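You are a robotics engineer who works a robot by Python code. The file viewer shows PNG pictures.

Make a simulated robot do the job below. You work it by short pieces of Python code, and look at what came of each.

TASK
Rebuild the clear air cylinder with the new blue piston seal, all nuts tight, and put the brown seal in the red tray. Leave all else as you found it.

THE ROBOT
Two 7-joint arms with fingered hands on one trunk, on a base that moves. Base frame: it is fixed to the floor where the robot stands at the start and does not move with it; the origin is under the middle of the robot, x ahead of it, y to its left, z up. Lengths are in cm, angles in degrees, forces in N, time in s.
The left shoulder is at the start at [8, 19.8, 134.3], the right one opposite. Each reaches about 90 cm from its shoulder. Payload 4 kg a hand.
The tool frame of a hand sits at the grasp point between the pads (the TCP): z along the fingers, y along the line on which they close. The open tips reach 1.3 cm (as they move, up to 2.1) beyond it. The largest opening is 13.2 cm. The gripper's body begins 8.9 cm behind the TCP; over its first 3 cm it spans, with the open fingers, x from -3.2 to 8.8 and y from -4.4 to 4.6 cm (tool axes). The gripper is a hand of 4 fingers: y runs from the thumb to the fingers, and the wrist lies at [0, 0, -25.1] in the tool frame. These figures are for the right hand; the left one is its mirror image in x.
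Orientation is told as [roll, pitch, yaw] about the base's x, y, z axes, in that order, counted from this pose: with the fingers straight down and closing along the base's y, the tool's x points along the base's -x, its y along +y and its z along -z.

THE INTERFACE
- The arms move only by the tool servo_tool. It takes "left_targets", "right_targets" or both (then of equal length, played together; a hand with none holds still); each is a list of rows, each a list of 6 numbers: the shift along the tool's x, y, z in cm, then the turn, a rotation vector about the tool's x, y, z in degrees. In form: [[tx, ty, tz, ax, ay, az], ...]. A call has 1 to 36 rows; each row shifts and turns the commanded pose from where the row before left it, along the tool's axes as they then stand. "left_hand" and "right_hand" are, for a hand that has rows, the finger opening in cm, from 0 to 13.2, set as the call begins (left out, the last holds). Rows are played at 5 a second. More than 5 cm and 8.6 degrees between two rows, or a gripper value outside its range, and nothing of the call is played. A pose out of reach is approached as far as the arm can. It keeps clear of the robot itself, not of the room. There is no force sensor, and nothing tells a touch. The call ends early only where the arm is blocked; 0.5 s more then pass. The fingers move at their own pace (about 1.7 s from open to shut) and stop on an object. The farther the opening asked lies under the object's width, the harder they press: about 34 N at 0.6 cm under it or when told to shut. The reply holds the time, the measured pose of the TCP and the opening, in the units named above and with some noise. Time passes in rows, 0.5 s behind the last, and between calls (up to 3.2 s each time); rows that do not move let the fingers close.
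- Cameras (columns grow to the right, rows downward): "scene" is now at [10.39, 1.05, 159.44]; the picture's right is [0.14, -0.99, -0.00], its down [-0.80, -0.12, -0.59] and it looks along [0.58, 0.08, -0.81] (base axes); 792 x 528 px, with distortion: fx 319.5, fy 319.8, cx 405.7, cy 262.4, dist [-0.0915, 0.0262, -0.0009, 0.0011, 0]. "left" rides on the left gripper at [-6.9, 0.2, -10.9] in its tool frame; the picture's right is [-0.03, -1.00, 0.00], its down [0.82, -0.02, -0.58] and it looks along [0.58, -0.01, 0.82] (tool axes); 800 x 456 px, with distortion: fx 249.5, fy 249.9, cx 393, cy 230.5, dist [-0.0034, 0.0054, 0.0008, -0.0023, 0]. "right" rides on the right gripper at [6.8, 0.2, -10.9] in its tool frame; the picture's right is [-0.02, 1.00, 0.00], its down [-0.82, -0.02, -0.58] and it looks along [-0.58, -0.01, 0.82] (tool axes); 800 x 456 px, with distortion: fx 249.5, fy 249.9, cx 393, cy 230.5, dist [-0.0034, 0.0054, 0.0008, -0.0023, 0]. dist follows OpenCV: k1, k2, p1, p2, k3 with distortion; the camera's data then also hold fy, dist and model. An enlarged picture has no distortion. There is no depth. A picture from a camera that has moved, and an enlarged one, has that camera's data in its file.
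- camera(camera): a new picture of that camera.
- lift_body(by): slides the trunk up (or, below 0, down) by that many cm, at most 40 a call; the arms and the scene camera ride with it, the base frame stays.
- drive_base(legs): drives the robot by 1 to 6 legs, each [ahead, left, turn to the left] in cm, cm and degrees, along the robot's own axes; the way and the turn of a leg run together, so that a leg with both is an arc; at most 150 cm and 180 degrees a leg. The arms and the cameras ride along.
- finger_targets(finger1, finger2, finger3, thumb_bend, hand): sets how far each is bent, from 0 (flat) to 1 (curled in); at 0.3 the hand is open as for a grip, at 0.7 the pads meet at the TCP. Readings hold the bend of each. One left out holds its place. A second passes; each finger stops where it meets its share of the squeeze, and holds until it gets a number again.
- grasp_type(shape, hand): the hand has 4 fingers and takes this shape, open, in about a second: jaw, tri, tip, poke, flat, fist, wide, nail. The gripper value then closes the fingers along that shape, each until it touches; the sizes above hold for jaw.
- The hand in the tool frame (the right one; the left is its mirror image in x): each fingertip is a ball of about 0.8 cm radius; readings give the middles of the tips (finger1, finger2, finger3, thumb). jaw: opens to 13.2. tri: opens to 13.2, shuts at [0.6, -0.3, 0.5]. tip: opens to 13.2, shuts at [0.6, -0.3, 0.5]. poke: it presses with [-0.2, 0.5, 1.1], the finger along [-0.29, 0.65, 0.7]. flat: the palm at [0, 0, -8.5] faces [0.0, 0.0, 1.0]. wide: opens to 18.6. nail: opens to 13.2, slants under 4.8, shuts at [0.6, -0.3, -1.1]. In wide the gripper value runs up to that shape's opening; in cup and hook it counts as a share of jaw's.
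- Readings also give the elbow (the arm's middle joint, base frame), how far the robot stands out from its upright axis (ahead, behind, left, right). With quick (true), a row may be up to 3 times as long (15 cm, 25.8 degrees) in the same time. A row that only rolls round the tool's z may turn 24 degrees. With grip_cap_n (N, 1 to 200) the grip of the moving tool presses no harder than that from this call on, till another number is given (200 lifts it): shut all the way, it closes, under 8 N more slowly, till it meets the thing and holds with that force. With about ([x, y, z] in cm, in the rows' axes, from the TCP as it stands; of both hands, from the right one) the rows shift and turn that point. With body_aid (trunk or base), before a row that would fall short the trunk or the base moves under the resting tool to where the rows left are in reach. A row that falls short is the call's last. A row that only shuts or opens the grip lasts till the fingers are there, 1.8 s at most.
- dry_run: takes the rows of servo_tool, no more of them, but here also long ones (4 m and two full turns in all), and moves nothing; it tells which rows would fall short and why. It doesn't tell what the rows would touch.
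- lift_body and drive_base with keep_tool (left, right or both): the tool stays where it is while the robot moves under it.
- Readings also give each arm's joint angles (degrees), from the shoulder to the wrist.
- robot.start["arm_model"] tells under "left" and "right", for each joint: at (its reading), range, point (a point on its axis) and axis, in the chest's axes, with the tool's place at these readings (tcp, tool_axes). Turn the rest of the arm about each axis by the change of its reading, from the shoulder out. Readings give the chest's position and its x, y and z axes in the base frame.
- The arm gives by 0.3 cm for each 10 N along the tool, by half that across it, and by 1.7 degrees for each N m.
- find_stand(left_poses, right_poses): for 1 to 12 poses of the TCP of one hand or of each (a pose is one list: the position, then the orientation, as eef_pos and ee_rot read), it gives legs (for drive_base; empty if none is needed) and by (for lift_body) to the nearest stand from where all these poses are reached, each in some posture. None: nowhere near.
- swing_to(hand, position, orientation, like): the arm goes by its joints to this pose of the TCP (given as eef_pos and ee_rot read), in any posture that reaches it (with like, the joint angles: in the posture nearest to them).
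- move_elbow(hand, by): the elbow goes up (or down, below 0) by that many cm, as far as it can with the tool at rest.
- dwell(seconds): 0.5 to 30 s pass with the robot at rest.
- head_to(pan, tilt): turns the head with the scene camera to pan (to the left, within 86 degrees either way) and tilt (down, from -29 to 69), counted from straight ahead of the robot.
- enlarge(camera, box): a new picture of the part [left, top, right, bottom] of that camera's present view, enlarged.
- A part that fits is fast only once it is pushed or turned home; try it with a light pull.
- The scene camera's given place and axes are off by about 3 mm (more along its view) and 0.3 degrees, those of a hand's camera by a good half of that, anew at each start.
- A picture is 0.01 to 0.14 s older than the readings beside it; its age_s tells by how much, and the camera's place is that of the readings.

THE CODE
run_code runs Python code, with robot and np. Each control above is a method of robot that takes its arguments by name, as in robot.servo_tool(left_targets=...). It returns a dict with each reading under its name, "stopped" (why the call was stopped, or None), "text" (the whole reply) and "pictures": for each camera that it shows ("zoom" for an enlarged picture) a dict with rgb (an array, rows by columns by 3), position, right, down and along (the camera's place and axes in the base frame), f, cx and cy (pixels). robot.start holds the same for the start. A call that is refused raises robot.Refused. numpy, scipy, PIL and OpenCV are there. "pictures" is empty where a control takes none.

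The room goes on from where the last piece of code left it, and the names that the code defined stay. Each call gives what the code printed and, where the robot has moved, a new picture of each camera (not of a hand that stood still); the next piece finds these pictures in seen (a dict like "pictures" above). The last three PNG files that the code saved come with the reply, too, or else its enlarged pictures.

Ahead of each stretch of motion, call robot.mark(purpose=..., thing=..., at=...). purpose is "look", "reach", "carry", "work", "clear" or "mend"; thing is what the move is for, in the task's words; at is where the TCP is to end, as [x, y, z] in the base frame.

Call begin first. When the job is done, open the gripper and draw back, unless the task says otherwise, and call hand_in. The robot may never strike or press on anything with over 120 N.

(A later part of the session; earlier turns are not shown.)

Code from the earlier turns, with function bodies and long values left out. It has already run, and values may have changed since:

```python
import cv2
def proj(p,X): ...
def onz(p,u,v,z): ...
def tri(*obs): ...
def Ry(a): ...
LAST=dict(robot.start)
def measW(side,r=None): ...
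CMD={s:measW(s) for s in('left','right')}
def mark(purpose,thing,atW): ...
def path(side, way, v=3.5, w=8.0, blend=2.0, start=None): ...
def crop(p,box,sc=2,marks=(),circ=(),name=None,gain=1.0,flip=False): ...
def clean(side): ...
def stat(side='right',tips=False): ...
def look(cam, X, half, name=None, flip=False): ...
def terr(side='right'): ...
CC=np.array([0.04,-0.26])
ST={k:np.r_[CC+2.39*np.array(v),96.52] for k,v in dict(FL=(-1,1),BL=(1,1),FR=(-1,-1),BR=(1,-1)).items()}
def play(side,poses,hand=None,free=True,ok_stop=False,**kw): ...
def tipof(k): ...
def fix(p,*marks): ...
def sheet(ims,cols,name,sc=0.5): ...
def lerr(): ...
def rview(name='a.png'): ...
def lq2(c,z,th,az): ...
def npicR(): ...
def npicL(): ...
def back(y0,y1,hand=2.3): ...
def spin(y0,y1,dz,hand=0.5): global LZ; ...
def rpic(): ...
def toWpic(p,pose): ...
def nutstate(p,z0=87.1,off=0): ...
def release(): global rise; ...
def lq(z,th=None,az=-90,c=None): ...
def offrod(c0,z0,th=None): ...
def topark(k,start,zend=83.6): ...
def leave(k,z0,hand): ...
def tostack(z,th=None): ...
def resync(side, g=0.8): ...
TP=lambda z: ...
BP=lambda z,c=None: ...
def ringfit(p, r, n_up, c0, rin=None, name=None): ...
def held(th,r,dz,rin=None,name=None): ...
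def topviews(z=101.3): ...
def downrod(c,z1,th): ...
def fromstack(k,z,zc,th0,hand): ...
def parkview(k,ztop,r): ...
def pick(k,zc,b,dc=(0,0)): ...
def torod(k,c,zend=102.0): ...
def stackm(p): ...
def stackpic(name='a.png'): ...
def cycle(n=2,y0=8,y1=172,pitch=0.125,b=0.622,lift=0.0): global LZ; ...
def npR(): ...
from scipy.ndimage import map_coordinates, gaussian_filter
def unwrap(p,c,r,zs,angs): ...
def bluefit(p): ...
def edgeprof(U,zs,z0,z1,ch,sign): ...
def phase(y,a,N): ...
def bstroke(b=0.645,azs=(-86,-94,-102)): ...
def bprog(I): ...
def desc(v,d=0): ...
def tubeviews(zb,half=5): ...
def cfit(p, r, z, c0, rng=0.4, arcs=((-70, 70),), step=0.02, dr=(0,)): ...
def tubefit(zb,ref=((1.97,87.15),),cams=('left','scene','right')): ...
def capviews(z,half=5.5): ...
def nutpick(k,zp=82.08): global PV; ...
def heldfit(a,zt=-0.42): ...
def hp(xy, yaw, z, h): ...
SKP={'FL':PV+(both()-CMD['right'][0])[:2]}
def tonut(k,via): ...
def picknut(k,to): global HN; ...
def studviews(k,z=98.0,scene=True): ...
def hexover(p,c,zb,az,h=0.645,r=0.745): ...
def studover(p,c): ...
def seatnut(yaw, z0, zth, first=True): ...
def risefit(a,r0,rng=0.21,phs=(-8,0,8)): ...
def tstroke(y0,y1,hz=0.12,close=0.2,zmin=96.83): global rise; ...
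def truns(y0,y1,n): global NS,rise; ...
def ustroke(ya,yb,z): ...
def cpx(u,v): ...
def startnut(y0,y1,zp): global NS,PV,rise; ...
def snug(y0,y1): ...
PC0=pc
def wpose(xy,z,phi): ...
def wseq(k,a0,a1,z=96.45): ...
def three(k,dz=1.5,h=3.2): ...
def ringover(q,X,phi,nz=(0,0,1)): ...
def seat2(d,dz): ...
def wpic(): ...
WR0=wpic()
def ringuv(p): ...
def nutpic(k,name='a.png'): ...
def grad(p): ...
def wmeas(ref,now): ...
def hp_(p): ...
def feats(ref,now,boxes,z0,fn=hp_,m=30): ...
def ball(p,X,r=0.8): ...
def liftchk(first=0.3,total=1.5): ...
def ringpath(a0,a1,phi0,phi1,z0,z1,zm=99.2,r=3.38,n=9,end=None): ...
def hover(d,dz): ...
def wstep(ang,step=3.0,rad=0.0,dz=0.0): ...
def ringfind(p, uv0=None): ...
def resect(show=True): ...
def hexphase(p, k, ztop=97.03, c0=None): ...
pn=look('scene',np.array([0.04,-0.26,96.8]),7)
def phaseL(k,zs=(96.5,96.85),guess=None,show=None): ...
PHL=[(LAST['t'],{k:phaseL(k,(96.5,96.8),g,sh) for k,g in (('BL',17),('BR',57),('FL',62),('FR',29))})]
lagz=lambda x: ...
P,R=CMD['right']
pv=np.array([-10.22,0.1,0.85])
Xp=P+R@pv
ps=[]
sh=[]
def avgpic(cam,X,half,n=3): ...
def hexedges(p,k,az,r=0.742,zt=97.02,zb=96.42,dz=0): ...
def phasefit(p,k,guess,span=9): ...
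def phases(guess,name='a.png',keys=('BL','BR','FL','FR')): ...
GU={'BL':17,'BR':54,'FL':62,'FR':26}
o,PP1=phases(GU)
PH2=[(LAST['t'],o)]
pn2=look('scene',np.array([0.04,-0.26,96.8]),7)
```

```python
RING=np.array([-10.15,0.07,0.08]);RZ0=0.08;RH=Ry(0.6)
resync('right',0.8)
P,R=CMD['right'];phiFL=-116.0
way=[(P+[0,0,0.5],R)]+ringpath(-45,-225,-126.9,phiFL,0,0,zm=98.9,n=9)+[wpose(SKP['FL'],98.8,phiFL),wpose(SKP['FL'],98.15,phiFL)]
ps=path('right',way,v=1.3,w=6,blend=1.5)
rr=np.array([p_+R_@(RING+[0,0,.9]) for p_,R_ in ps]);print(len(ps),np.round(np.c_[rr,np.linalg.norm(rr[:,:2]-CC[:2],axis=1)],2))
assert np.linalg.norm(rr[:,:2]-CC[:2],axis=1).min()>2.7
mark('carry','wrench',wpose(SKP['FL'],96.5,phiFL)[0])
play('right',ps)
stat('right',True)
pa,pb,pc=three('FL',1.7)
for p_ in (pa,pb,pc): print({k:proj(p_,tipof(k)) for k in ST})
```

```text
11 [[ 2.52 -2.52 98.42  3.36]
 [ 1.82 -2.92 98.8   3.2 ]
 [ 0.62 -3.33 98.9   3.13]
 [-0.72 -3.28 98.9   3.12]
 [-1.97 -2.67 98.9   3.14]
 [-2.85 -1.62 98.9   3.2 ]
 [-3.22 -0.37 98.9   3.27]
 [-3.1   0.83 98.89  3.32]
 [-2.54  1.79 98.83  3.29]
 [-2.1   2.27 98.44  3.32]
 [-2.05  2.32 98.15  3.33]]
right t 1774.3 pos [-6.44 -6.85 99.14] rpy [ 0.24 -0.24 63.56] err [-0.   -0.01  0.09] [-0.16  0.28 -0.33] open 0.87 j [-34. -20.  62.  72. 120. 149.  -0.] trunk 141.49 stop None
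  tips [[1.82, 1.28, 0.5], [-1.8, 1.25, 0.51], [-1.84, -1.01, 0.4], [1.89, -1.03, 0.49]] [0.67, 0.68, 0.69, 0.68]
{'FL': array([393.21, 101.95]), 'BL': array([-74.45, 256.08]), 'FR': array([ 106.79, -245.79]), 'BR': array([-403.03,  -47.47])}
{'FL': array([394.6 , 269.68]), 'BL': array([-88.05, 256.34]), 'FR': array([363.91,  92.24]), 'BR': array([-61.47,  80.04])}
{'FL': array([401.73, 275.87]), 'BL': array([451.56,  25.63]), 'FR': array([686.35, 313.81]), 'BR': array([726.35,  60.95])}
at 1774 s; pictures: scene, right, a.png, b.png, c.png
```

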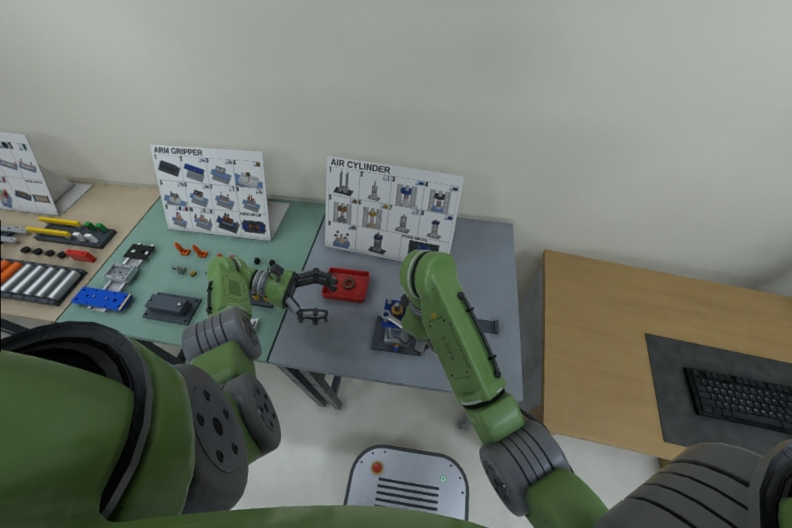

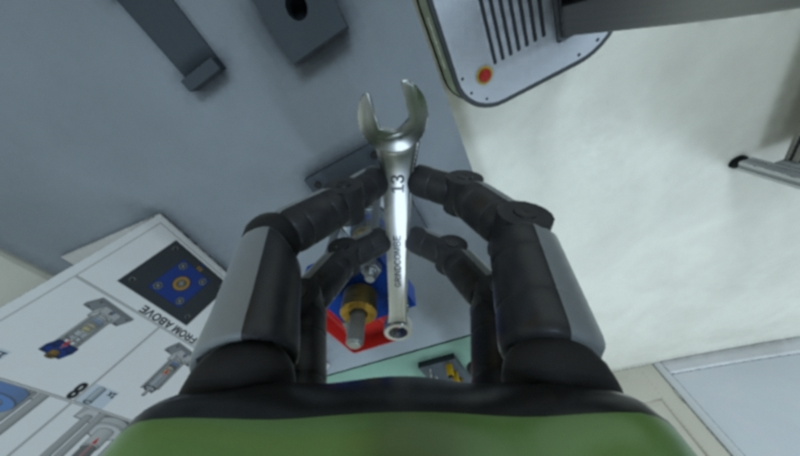

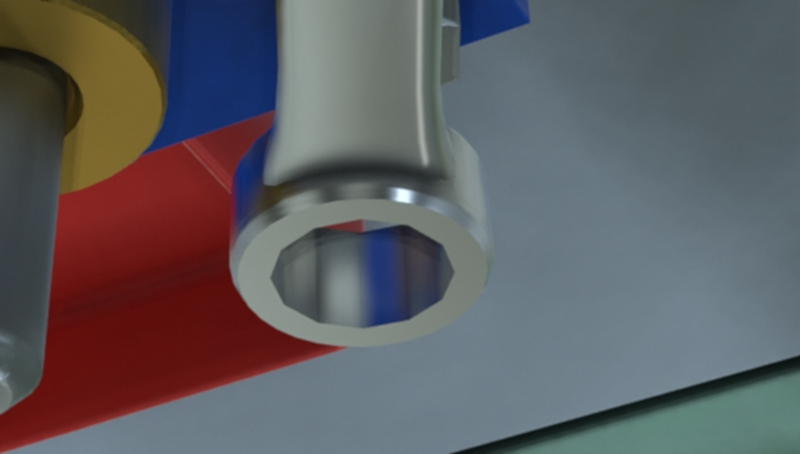

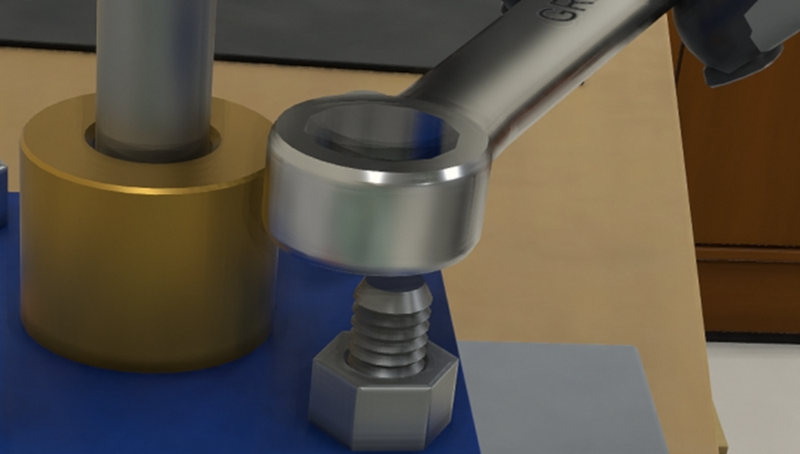

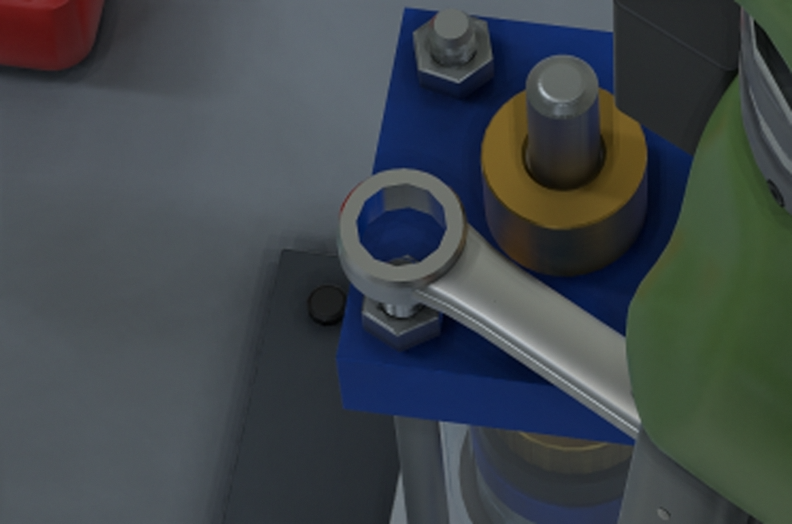

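```python
qb=fix(pb,('FL',(394,278)));qc=fix(pc,('BL',(451,23)))
X,e=tri((qb,380,132),(qc,402,224));d=ST['FL'][:2]-X[:2];print(X,e,d)
assert max(e)<0.06 and np.linalg.norm(d)<0.35
resync('right',0.7)
hover(d,98.12-X[2])
pa,pb,pc=three('FL',1.0)
for p_ in (pa,pb,pc): print({k:proj(p_,tipof(k)) for k in ST})
```

```text
[-2.08  2.1  99.09] [0.01, 0.01] [-0.27  0.03]
right t 1775.4 pos [-6.75 -6.81 98.13] rpy [ 0.19 -0.38 63.56] err [-0.05 -0.03  0.02] [ 0.02 -0.03 -0.07] open 0.87 j [-34. -20.  59.  73. 121. 147.   2.] trunk 141.49 stop None
moved [-0.31  0.03 -1.01]
{'FL': array([399.31, 172.81]), 'BL': array([-73.07, 321.46]), 'FR': array([ 101.95, -165.76]), 'BR': array([-414.28,   27.69])}
{'FL': array([404.24, 191.98]), 'BL': array([-88.8 , 178.42]), 'FR': array([372.88,  10.6 ]), 'BR': array([-61.66,  -1.81])}
{'FL': array([401.52, 246.98]), 'BL': array([451.37,  -3.19]), 'FR': array([686.06, 284.9 ]), 'BR': array([726.1 ,  32.11])}
at 1775 s; pictures: scene, right, a.png, b.png, c.png
```

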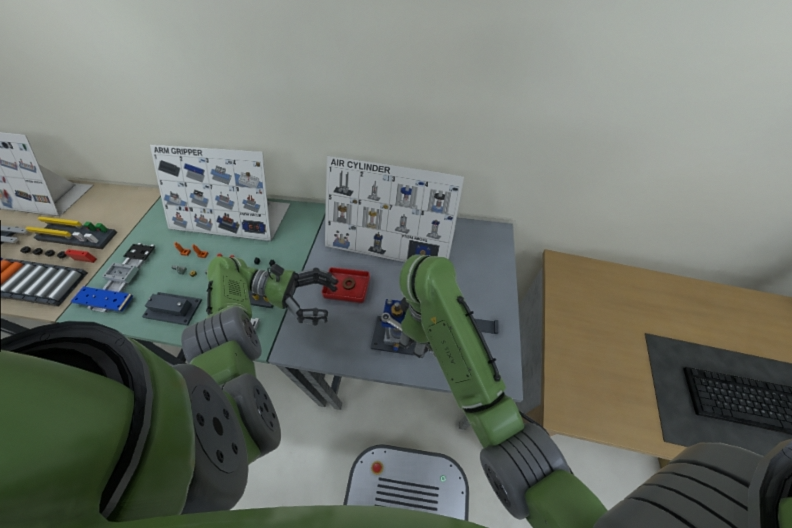

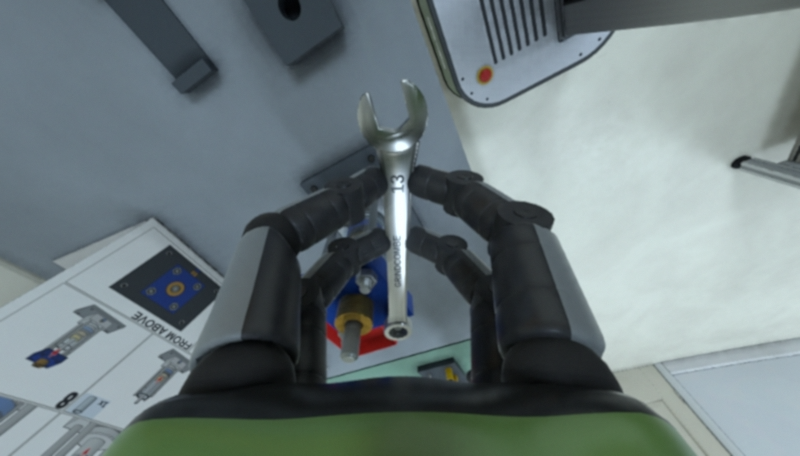

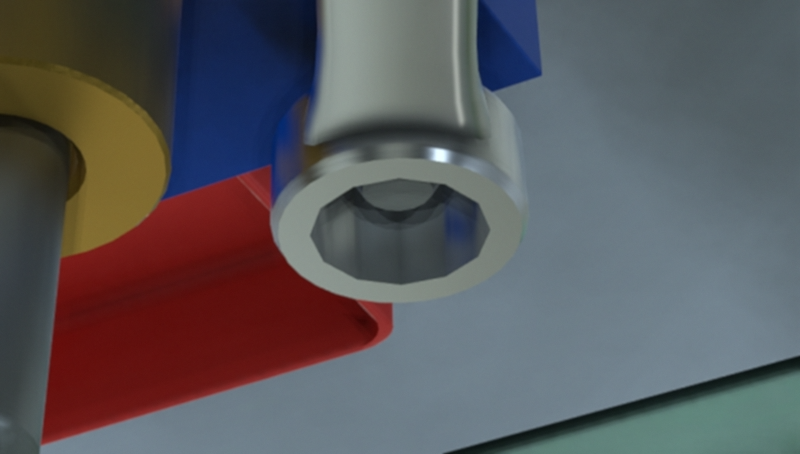

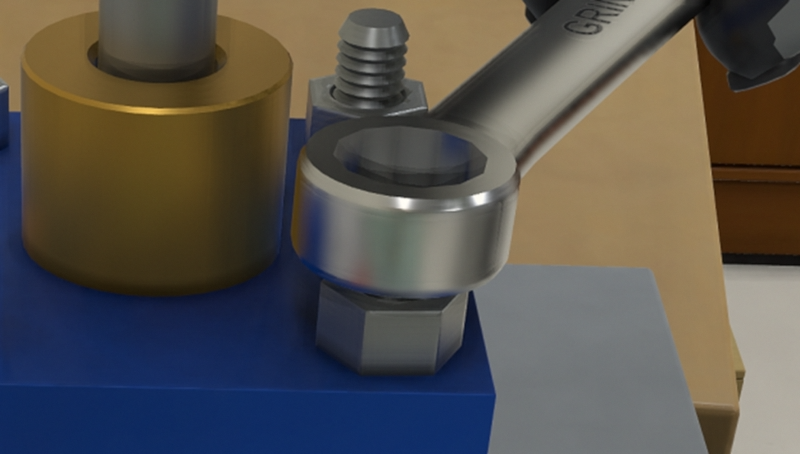

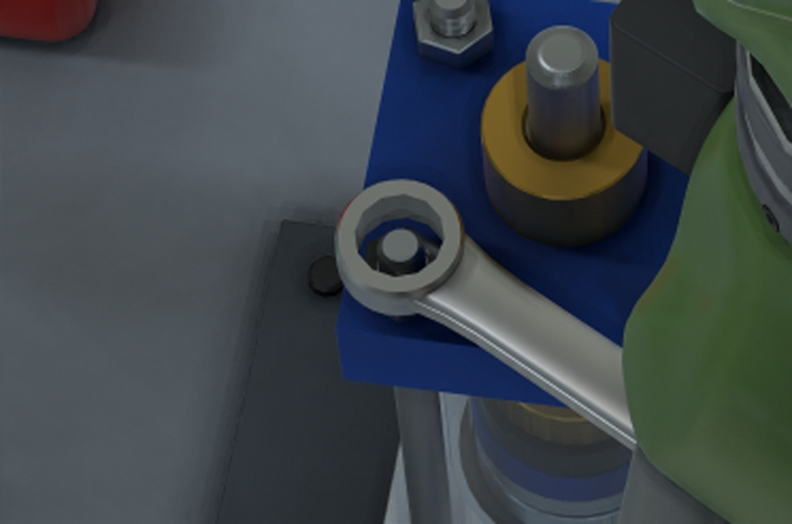

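```python
qa=fix(pa,('FL',(398,190)));qb=fix(pb,('FR',(374,18)));qc=fix(pc,('FL',(400,245)))
oa,ob,oc=(qa,400,231),(qb,410,156),(qc,400,235)
for o in [(oa,ob,oc),(ob,oc),(oa,ob),(oa,oc)]:
    X,e=tri(*o);print(X,e,X[:2]-ST['FL'][:2])
X,e=tri(oa,ob,oc);d=ST['FL'][:2]-X[:2]
assert max(e)<0.05 and np.linalg.norm(d)<0.12
Pm=clean('right')[0]
seat2(d,97.45-X[2]);print(clean('right')[0]-Pm)
x,_,_=resect();
pa,pb,pc=three('FL',0.8)
```

```text
[-2.36  2.12 98.2 ] [0.01, 0.0, 0.01] [-0.01 -0.01]
[-2.35  2.11 98.19] [0.0, 0.0] [-0.   -0.02]
[-2.36  2.13 98.2 ] [0.0, 0.0] [-0.01 -0.  ]
[-2.36  2.11 98.21] [0.0, 0.0] [-0.01 -0.02]
right t 1776.9 pos [-6.77 -6.75 97.34] rpy [ 0.21 -0.43 63.62] err [-0.08  0.02 -0.02] [ 0.07 -0.03 -0.02] open 0.87 j [-34. -20.  58.  74. 123. 145.   3.] trunk 141.49 stop None
  tips [[1.82, 1.28, 0.5], [-1.8, 1.25, 0.51], [-1.84, -1.01, 0.4], [1.82, -1.07, 0.47]] [0.67, 0.68, 0.69, 0.68]
(array([0.02, 0.08, 0.02]), array([-0.  , -0.08,  0.02]))
[-0.02  0.06 -0.78]
scores [0.88, 0.88, 0.91, 0.88, 0.92, 0.87, 1] res [ 3.2  0.   2.3  0.1 -1.3  0.3 -2.6  0.3 -3.8 -0.3 -4.9 -0.7  7.1  0.4]
shift [ 0.16  0.02 -0.3 ] pitch,yaw [-0.82  0.31] ring [-10.26  -0.19  -0.25]
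at 1777 s; pictures: scene, right, a.png, b.png, c.png
```

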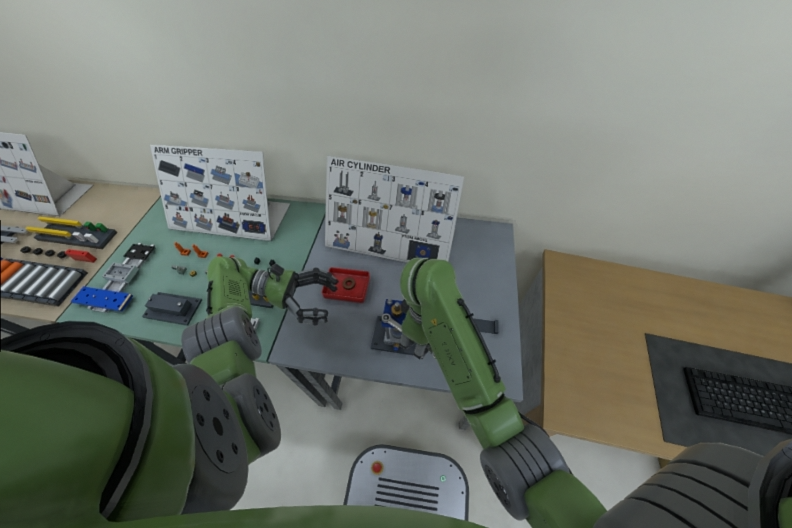

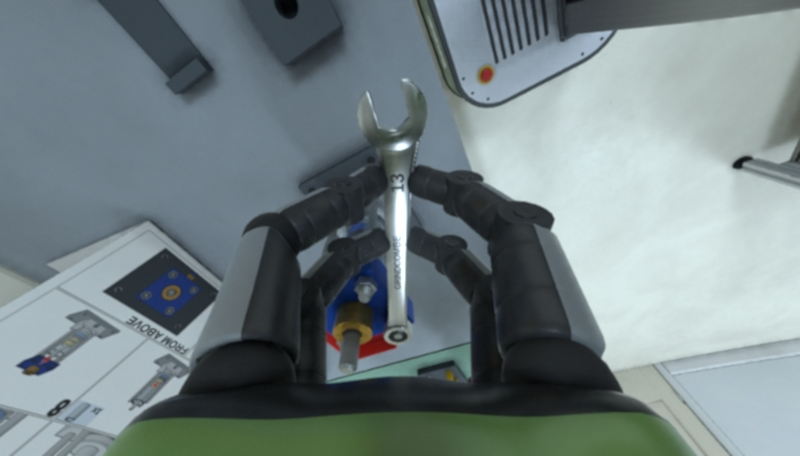

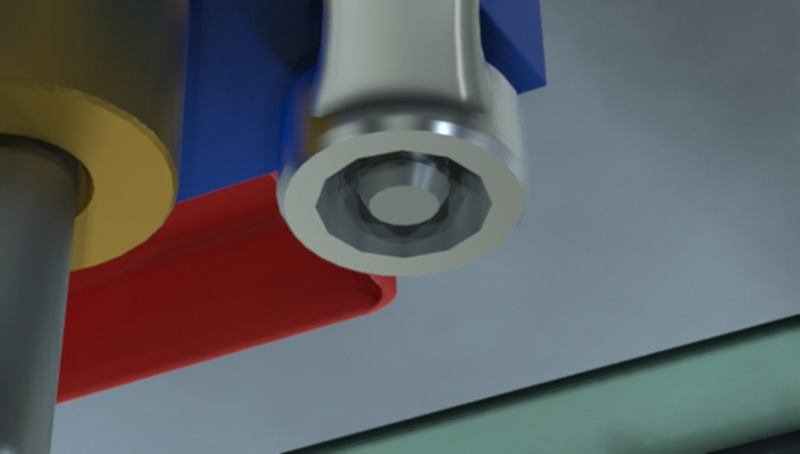

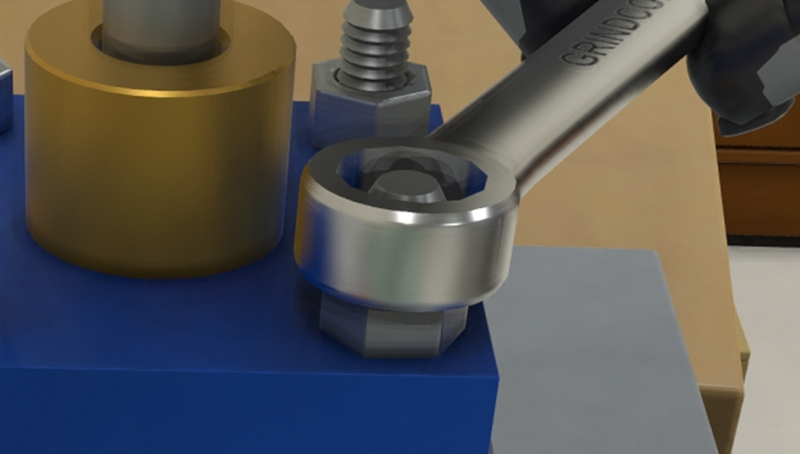

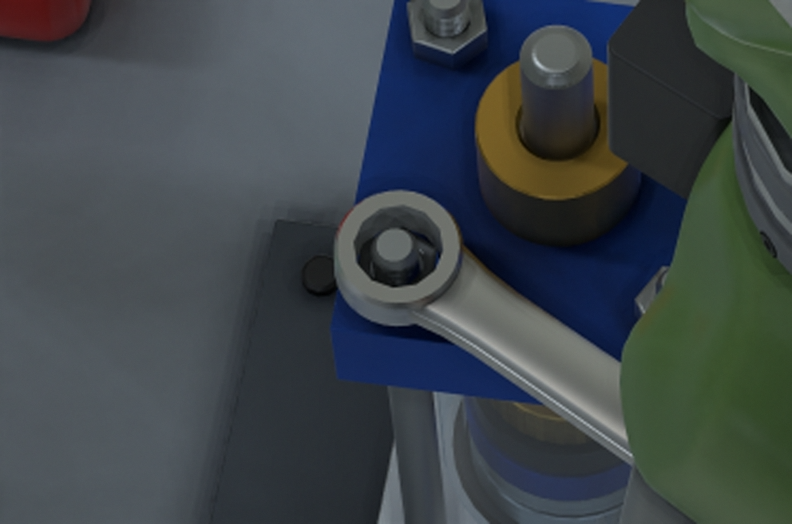

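```python
qa=fix(pa,('FL',(404,205)));qb=fix(pb,('FL',(408,182)));qc=fix(pc,('FL',(395,244)))
oa,ob,oc=(qa,404,204),(qb,410,172),(qc,398,246)
for o in [(oa,ob,oc),(ob,oc),(oa,ob),(oa,oc)]:
    X,e=tri(*o);print(X,e,X[:2]-ST['FL'][:2])
X,e=tri(oa,ob,oc)
crop(qc,(325,180,475,335),6,circ=ringover(qc,X,-116.2)[:1],name='c.png',gain=1.4)
crop(qb,(280,120,540,380),3.5,circ=ringover(qb,X,-116.2)[:1]+hexover(qb,ST['FL'],96.39,63.8),name='b.png',gain=1.8)
crop(qa,(260,110,550,300),3.5,circ=ringover(qa,X,-116.2)[:1],name='a.png',gain=1.4);
```

```text
[-2.39  2.06 97.86] [0.01, 0.02, 0.02] [-0.04 -0.07]
[-2.39  2.06 97.87] [0.02, 0.02] [-0.04 -0.07]
[-2.38  2.04 97.86] [0.01, 0.01] [-0.03 -0.09]
[-2.39  2.07 97.84] [0.01, 0.01] [-0.04 -0.06]
at 1777 s; pictures: c.png, b.png, a.png
```

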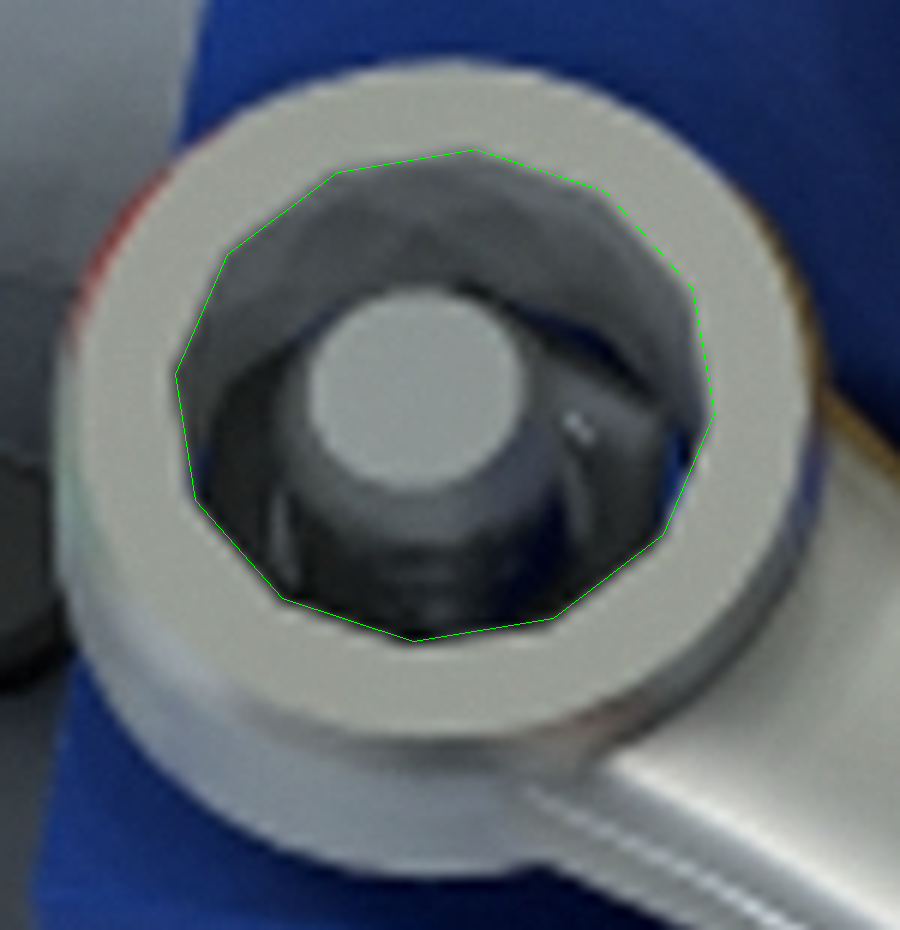

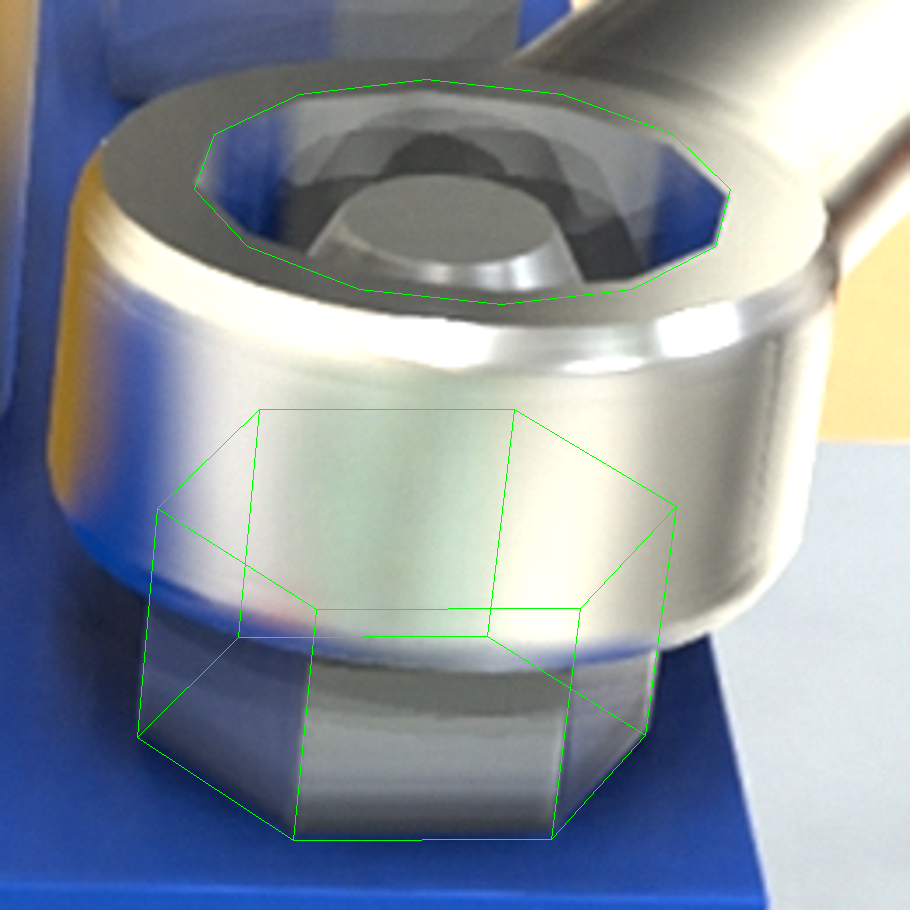

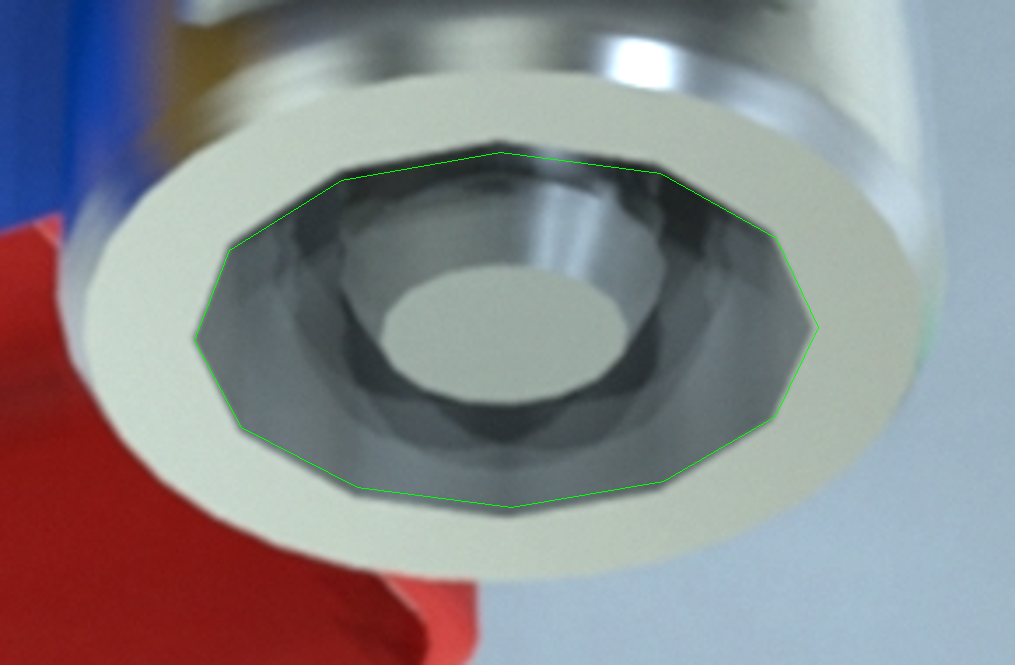

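```python
mark('mend','nut',CMD['right'][0])
P,R=CMD['right']
play('right',[(P+[0.01,0.02,0.2],R),(P+[0.035,0.07,0.25],R),(P+[0.035,0.07,0.15],R)],free=False)
stat('right');x,_,_=resect();
pa,pb,pc=three('FL',0.8)
```

```text
right t 1777.8 pos [-6.69 -6.75 97.66] rpy [ 0.18 -0.51 63.73] err [-0.03 -0.05  0.15] [ 0.14 -0.1   0.09] open 0.87 j [-34. -20.  58.  74. 122. 145.   3.] trunk 141.49 stop None
scores [0.87, 0.88, 0.92, 0.9, 0.89, 0.91, 1] res [ 3.1 -0.   2.3  0.1 -1.4  0.4 -2.7  0.3 -3.7 -0.3 -4.9 -0.8  7.2  0.4]
shift [ 0.17  0.02 -0.31] pitch,yaw [-0.21  0.27] ring [-10.24  -0.18  -0.15]
at 1778 s; pictures: scene, a.png, b.png, c.png
```

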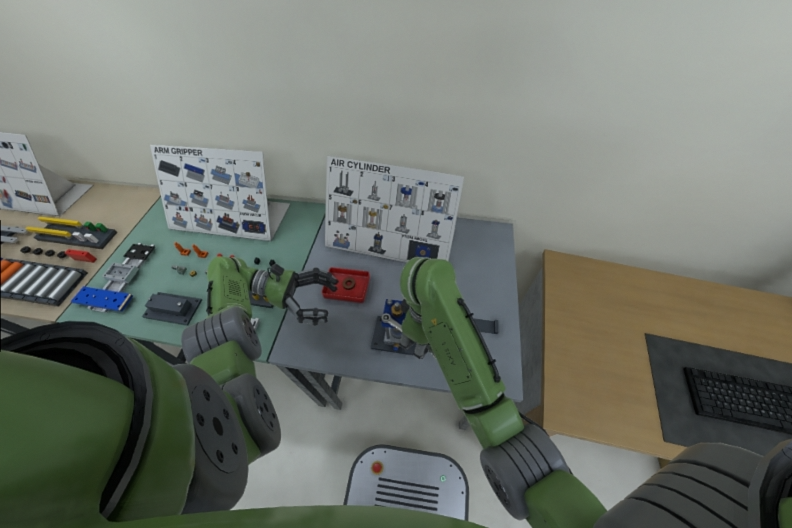

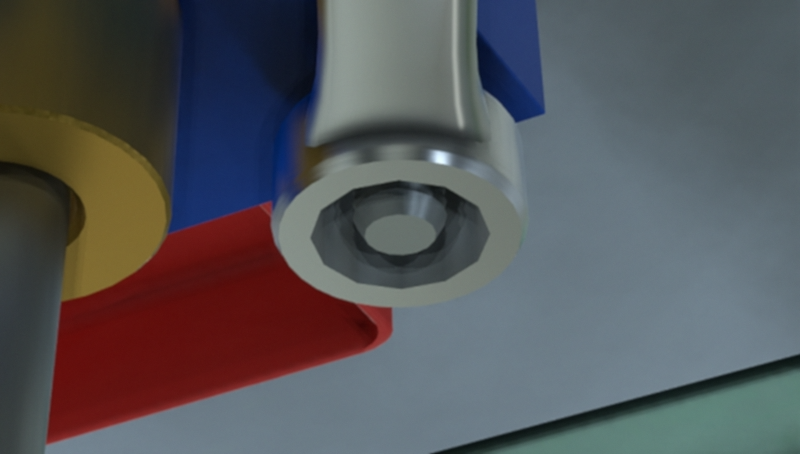

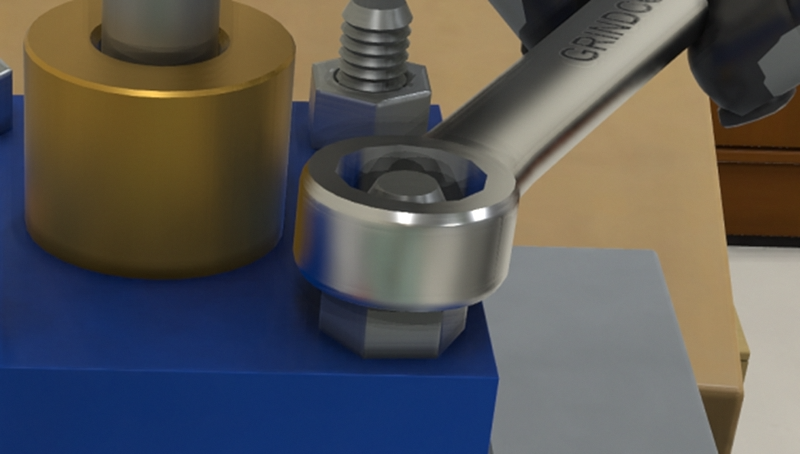

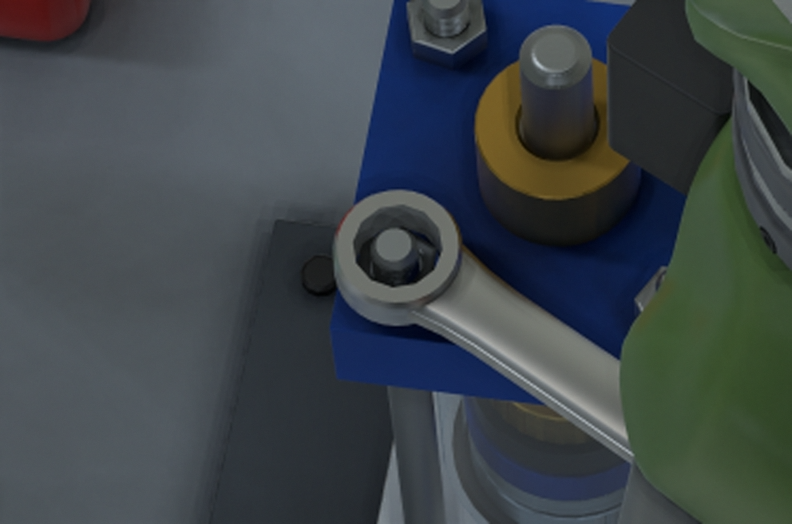

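```python
P,R=CMD['right']
play('right',[(P+[0,0,z],R) for z in(0.2,0.4,0.5)],free=False)
stat('right');x,_,n1=resect();
pa,pb,pc=three('FL',1.0)
```

```text
right t 1778.7 pos [-6.65 -6.63 98.07] rpy [ 0.22 -0.36 63.67] err [0.01 0.07 0.06] [0.02 0.   0.03] open 0.87 j [-34. -20.  59.  73. 122. 146.   2.] trunk 141.49 stop None
scores [0.87, 0.87, 0.93, 0.9, 0.94, 0.92, 1] res [ 2.8 -0.9  2.2  0.5 -1.4  2.3 -2.6  1.1 -3.5 -0.9 -4.5 -3.5  7.   1.3]
shift [ 0.52  0.01 -1.02] pitch,yaw [ 5.47 -0.01] ring [-9.82 -0.14  0.17]
at 1779 s; pictures: scene, right, a.png, b.png, c.png
```

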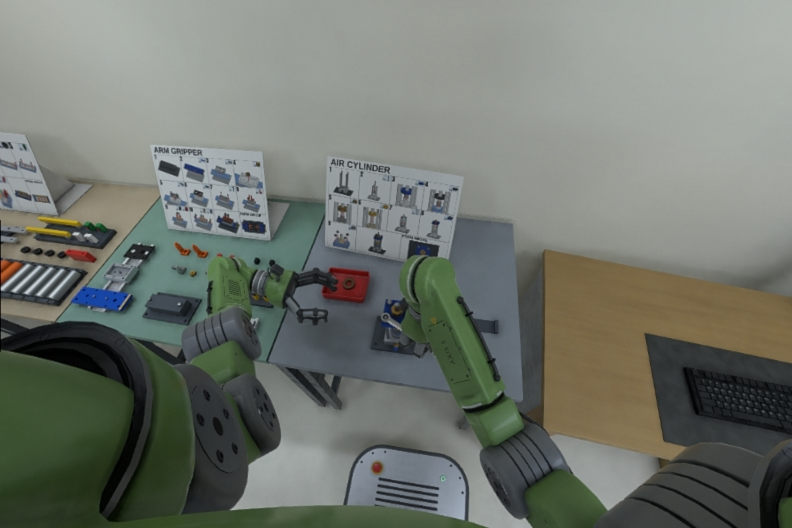

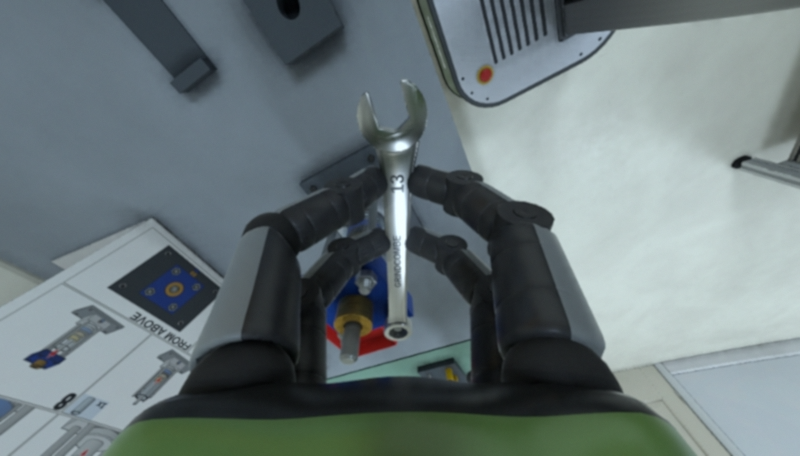

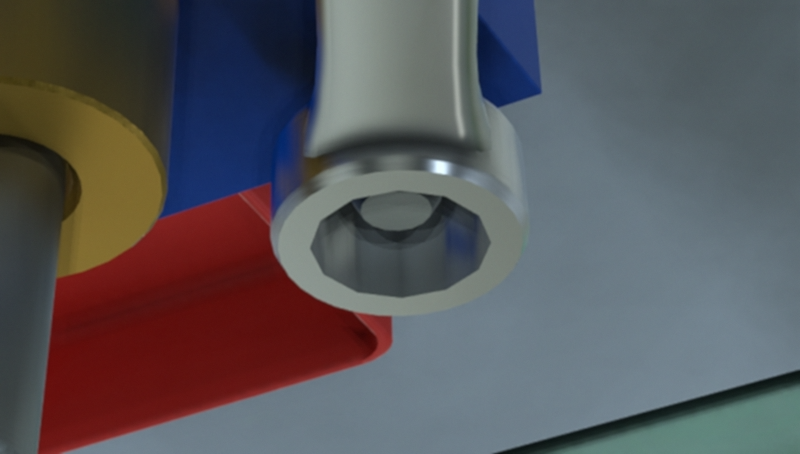

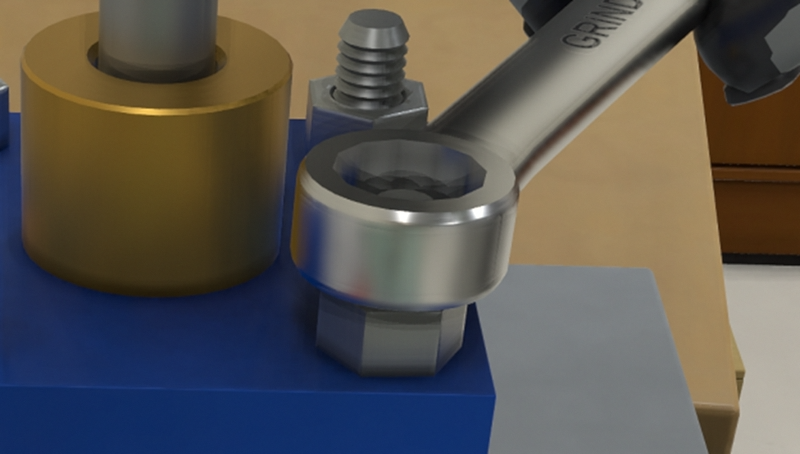

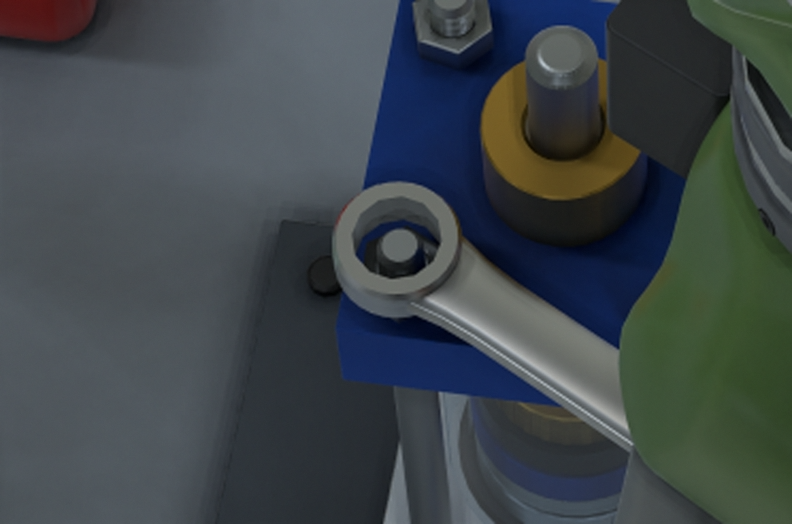

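```python
qa=fix(pa,('FL',(396,209)));qb=fix(pb,('FR',(374,18)));qc=fix(pc,('FL',(399,245)))
oa,ob,oc=(qa,401,244),(qb,410,168),(qc,397,238)
for o in [(oa,ob,oc),(ob,oc),(oa,ob),(oa,oc)]:
    X,e=tri(*o);print(X,e,X[:2]-ST['FL'][:2])
X,e=tri(oa,ob,oc)
uv,pp=ringfind(n1);print(uv);crop(n1,(250,200,600,454),2,marks=pp[::5],name='a.png')
crop(qb,(280,110,540,380),3.5,circ=ringover(qb,X,-116.2),name='b.png',gain=1.8);
```

```text
[-2.37  2.16 98.11] [0.01, 0.01, 0.01] [-0.02  0.03]
[-2.36  2.15 98.1 ] [0.0, 0.0] [-0.01  0.02]
[-2.36  2.18 98.11] [0.0, 0.0] [-0.01  0.05]
[-2.38  2.14 98.14] [0.0, 0.0] [-0.03  0.01]
[385.47 294.09]
at 1779 s; pictures: a.png, b.png
```

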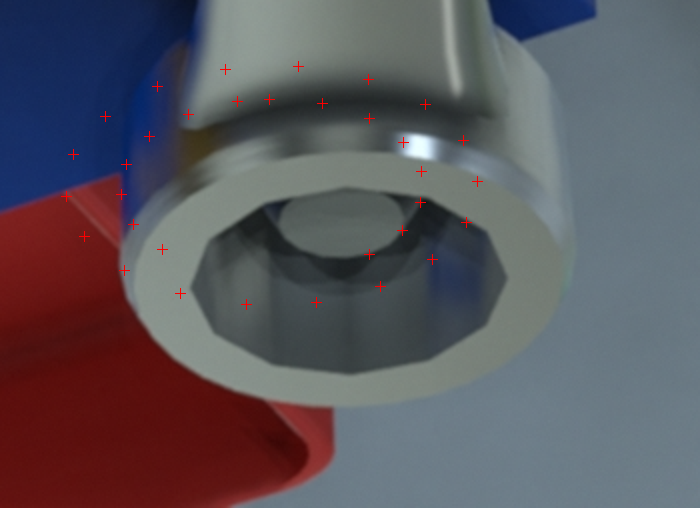

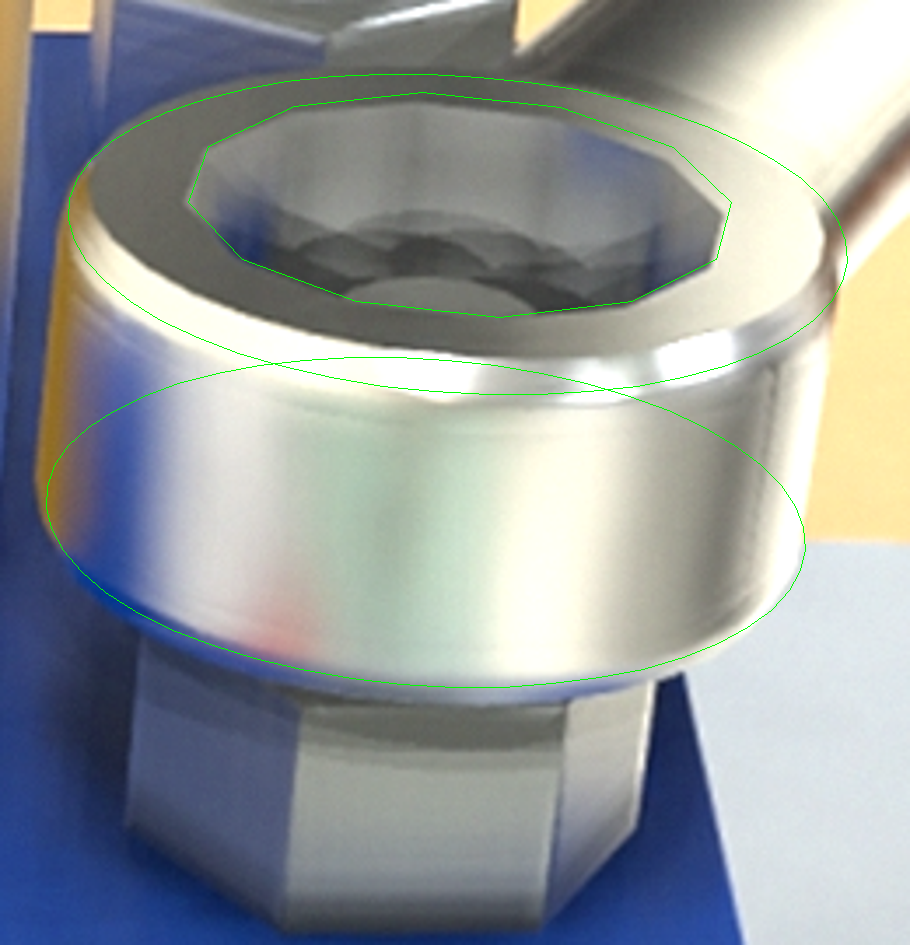

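```python
def ringfind(p,X0=np.array([-10.3,0,0.1]),w=(70,45)):
    im=cv2.GaussianBlur(np.log(cv2.cvtColor(p['rgb'],cv2.COLOR_RGB2GRAY).astype(np.float32)+20),(0,0),1.0)
    Gx=cv2.Sobel(im,cv2.CV_32F,1,0);Gy=cv2.Sobel(im,cv2.CV_32F,0,1);c=proj(p,X0);Q=[];N=[]
    a=np.radians(np.arange(0,361,30));V=proj(p,X0+0.735*np.c_[np.cos(a),np.sin(a),0*a])-c;t=np.linspace(.1,.9,8)[:,None]
    for i in range(12):
        d=V[i+1]-V[i];d/=np.linalg.norm(d);Q.append(V[i]*(1-t)+V[i+1]*t);N.append(np.tile([-d[1],d[0]],(8,1)))
    a=np.radians(np.arange(0,360,4));V=proj(p,X0+0.985*np.c_[np.cos(a),np.sin(a),0*a])-c;d=np.roll(V,-1,0)-np.roll(V,1,0);d/=np.linalg.norm(d,axis=1)[:,None]
    Q=np.concatenate(Q+[V]);N=np.concatenate(N+[np.c_[-d[:,1],d[:,0]]])
    def sc(C):
        q=Q[None]+C[:,None];f=lambda G:map_coordinates(G,[q[...,1],q[...,0]],order=1,mode='nearest')
        gx,gy=f(Gx),f(Gy);n=np.abs(gx*N[:,0]+gy*N[:,1]);tt=np.abs(gx*N[:,1]-gy*N[:,0]);return (np.sqrt(np.maximum(n-tt,0))).mean(1)
    C=c+np.array([(u,v) for u in range(-w[0],w[0]+40,2) for v in range(-w[1],w[1],2)],float);c1=C[np.argmax(sc(C))]
    C=c1+np.array([(u,v) for u in np.arange(-2,2.1,.5) for v in np.arange(-2,2.1,.5)]);c1=C[np.argmax(sc(C))]
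    return c1,Q+c1
RREF0=onz(WR0[1],*ringfind(WR0[1])[0],0.2);print(RREF0)
x0,_,n1=resect();print(ringfind(n1)[0])
Pm=clean('right')[0]
mark('carry','wrench',CMD['right'][0]-[0,0,0.65])
seat2((0.02,0.0),97.47-X[2]);print(clean('right')[0]-Pm)
x,_,_=resect();
pa,pb,pc=three('FL',0.8)
```

```text
[-10.39  -0.15   0.2 ]
scores [0.87, 0.87, 0.94, 0.9, 0.94, 0.92, 1] res [ 0.3  0.1  0.2 -0.1  0.   0.1 -0.3  0.1 -0.4 -0.  -0.7 -0.1  0.8  0. ]
shift [ 0.05  0.02 -0.13] pitch,yaw [-0.25 -0.89] ring [-10.35   0.02   0.02]
[420.47 343.59]
right t 1780.2 pos [-6.73 -6.77 97.37] rpy [ 0.24 -0.4  63.63] err [-0.09 -0.07 -0.  ] [ 0.06  0.01 -0.01] open 0.87 j [-34. -19.  57.  74. 123. 145.   3.] trunk 141.47 stop None
  tips [[1.82, 1.28, 0.5], [-1.8, 1.25, 0.51], [-1.84, -1.01, 0.4], [1.83, -1.12, 0.47]] [0.67, 0.68, 0.69, 0.68]
(array([0.1 , 0.05, 0.  ]), array([-0.04, -0.05,  0.01]))
[-0.08 -0.13 -0.71]
scores [0.88, 0.87, 0.94, 0.92, 0.94, 0.91, 1] res [ 0.  -0.  -0.  -0.1  0.2  0.3 -0.   0.3 -0.1 -0.2 -0.2 -0.5  0.1  0.1]
shift [ 0.12  0.02 -0.24] pitch,yaw [ 0.01 -1.  ] ring [-10.28   0.04  -0.04]
at 1780 s; pictures: scene, right, a.png, b.png, c.png
```

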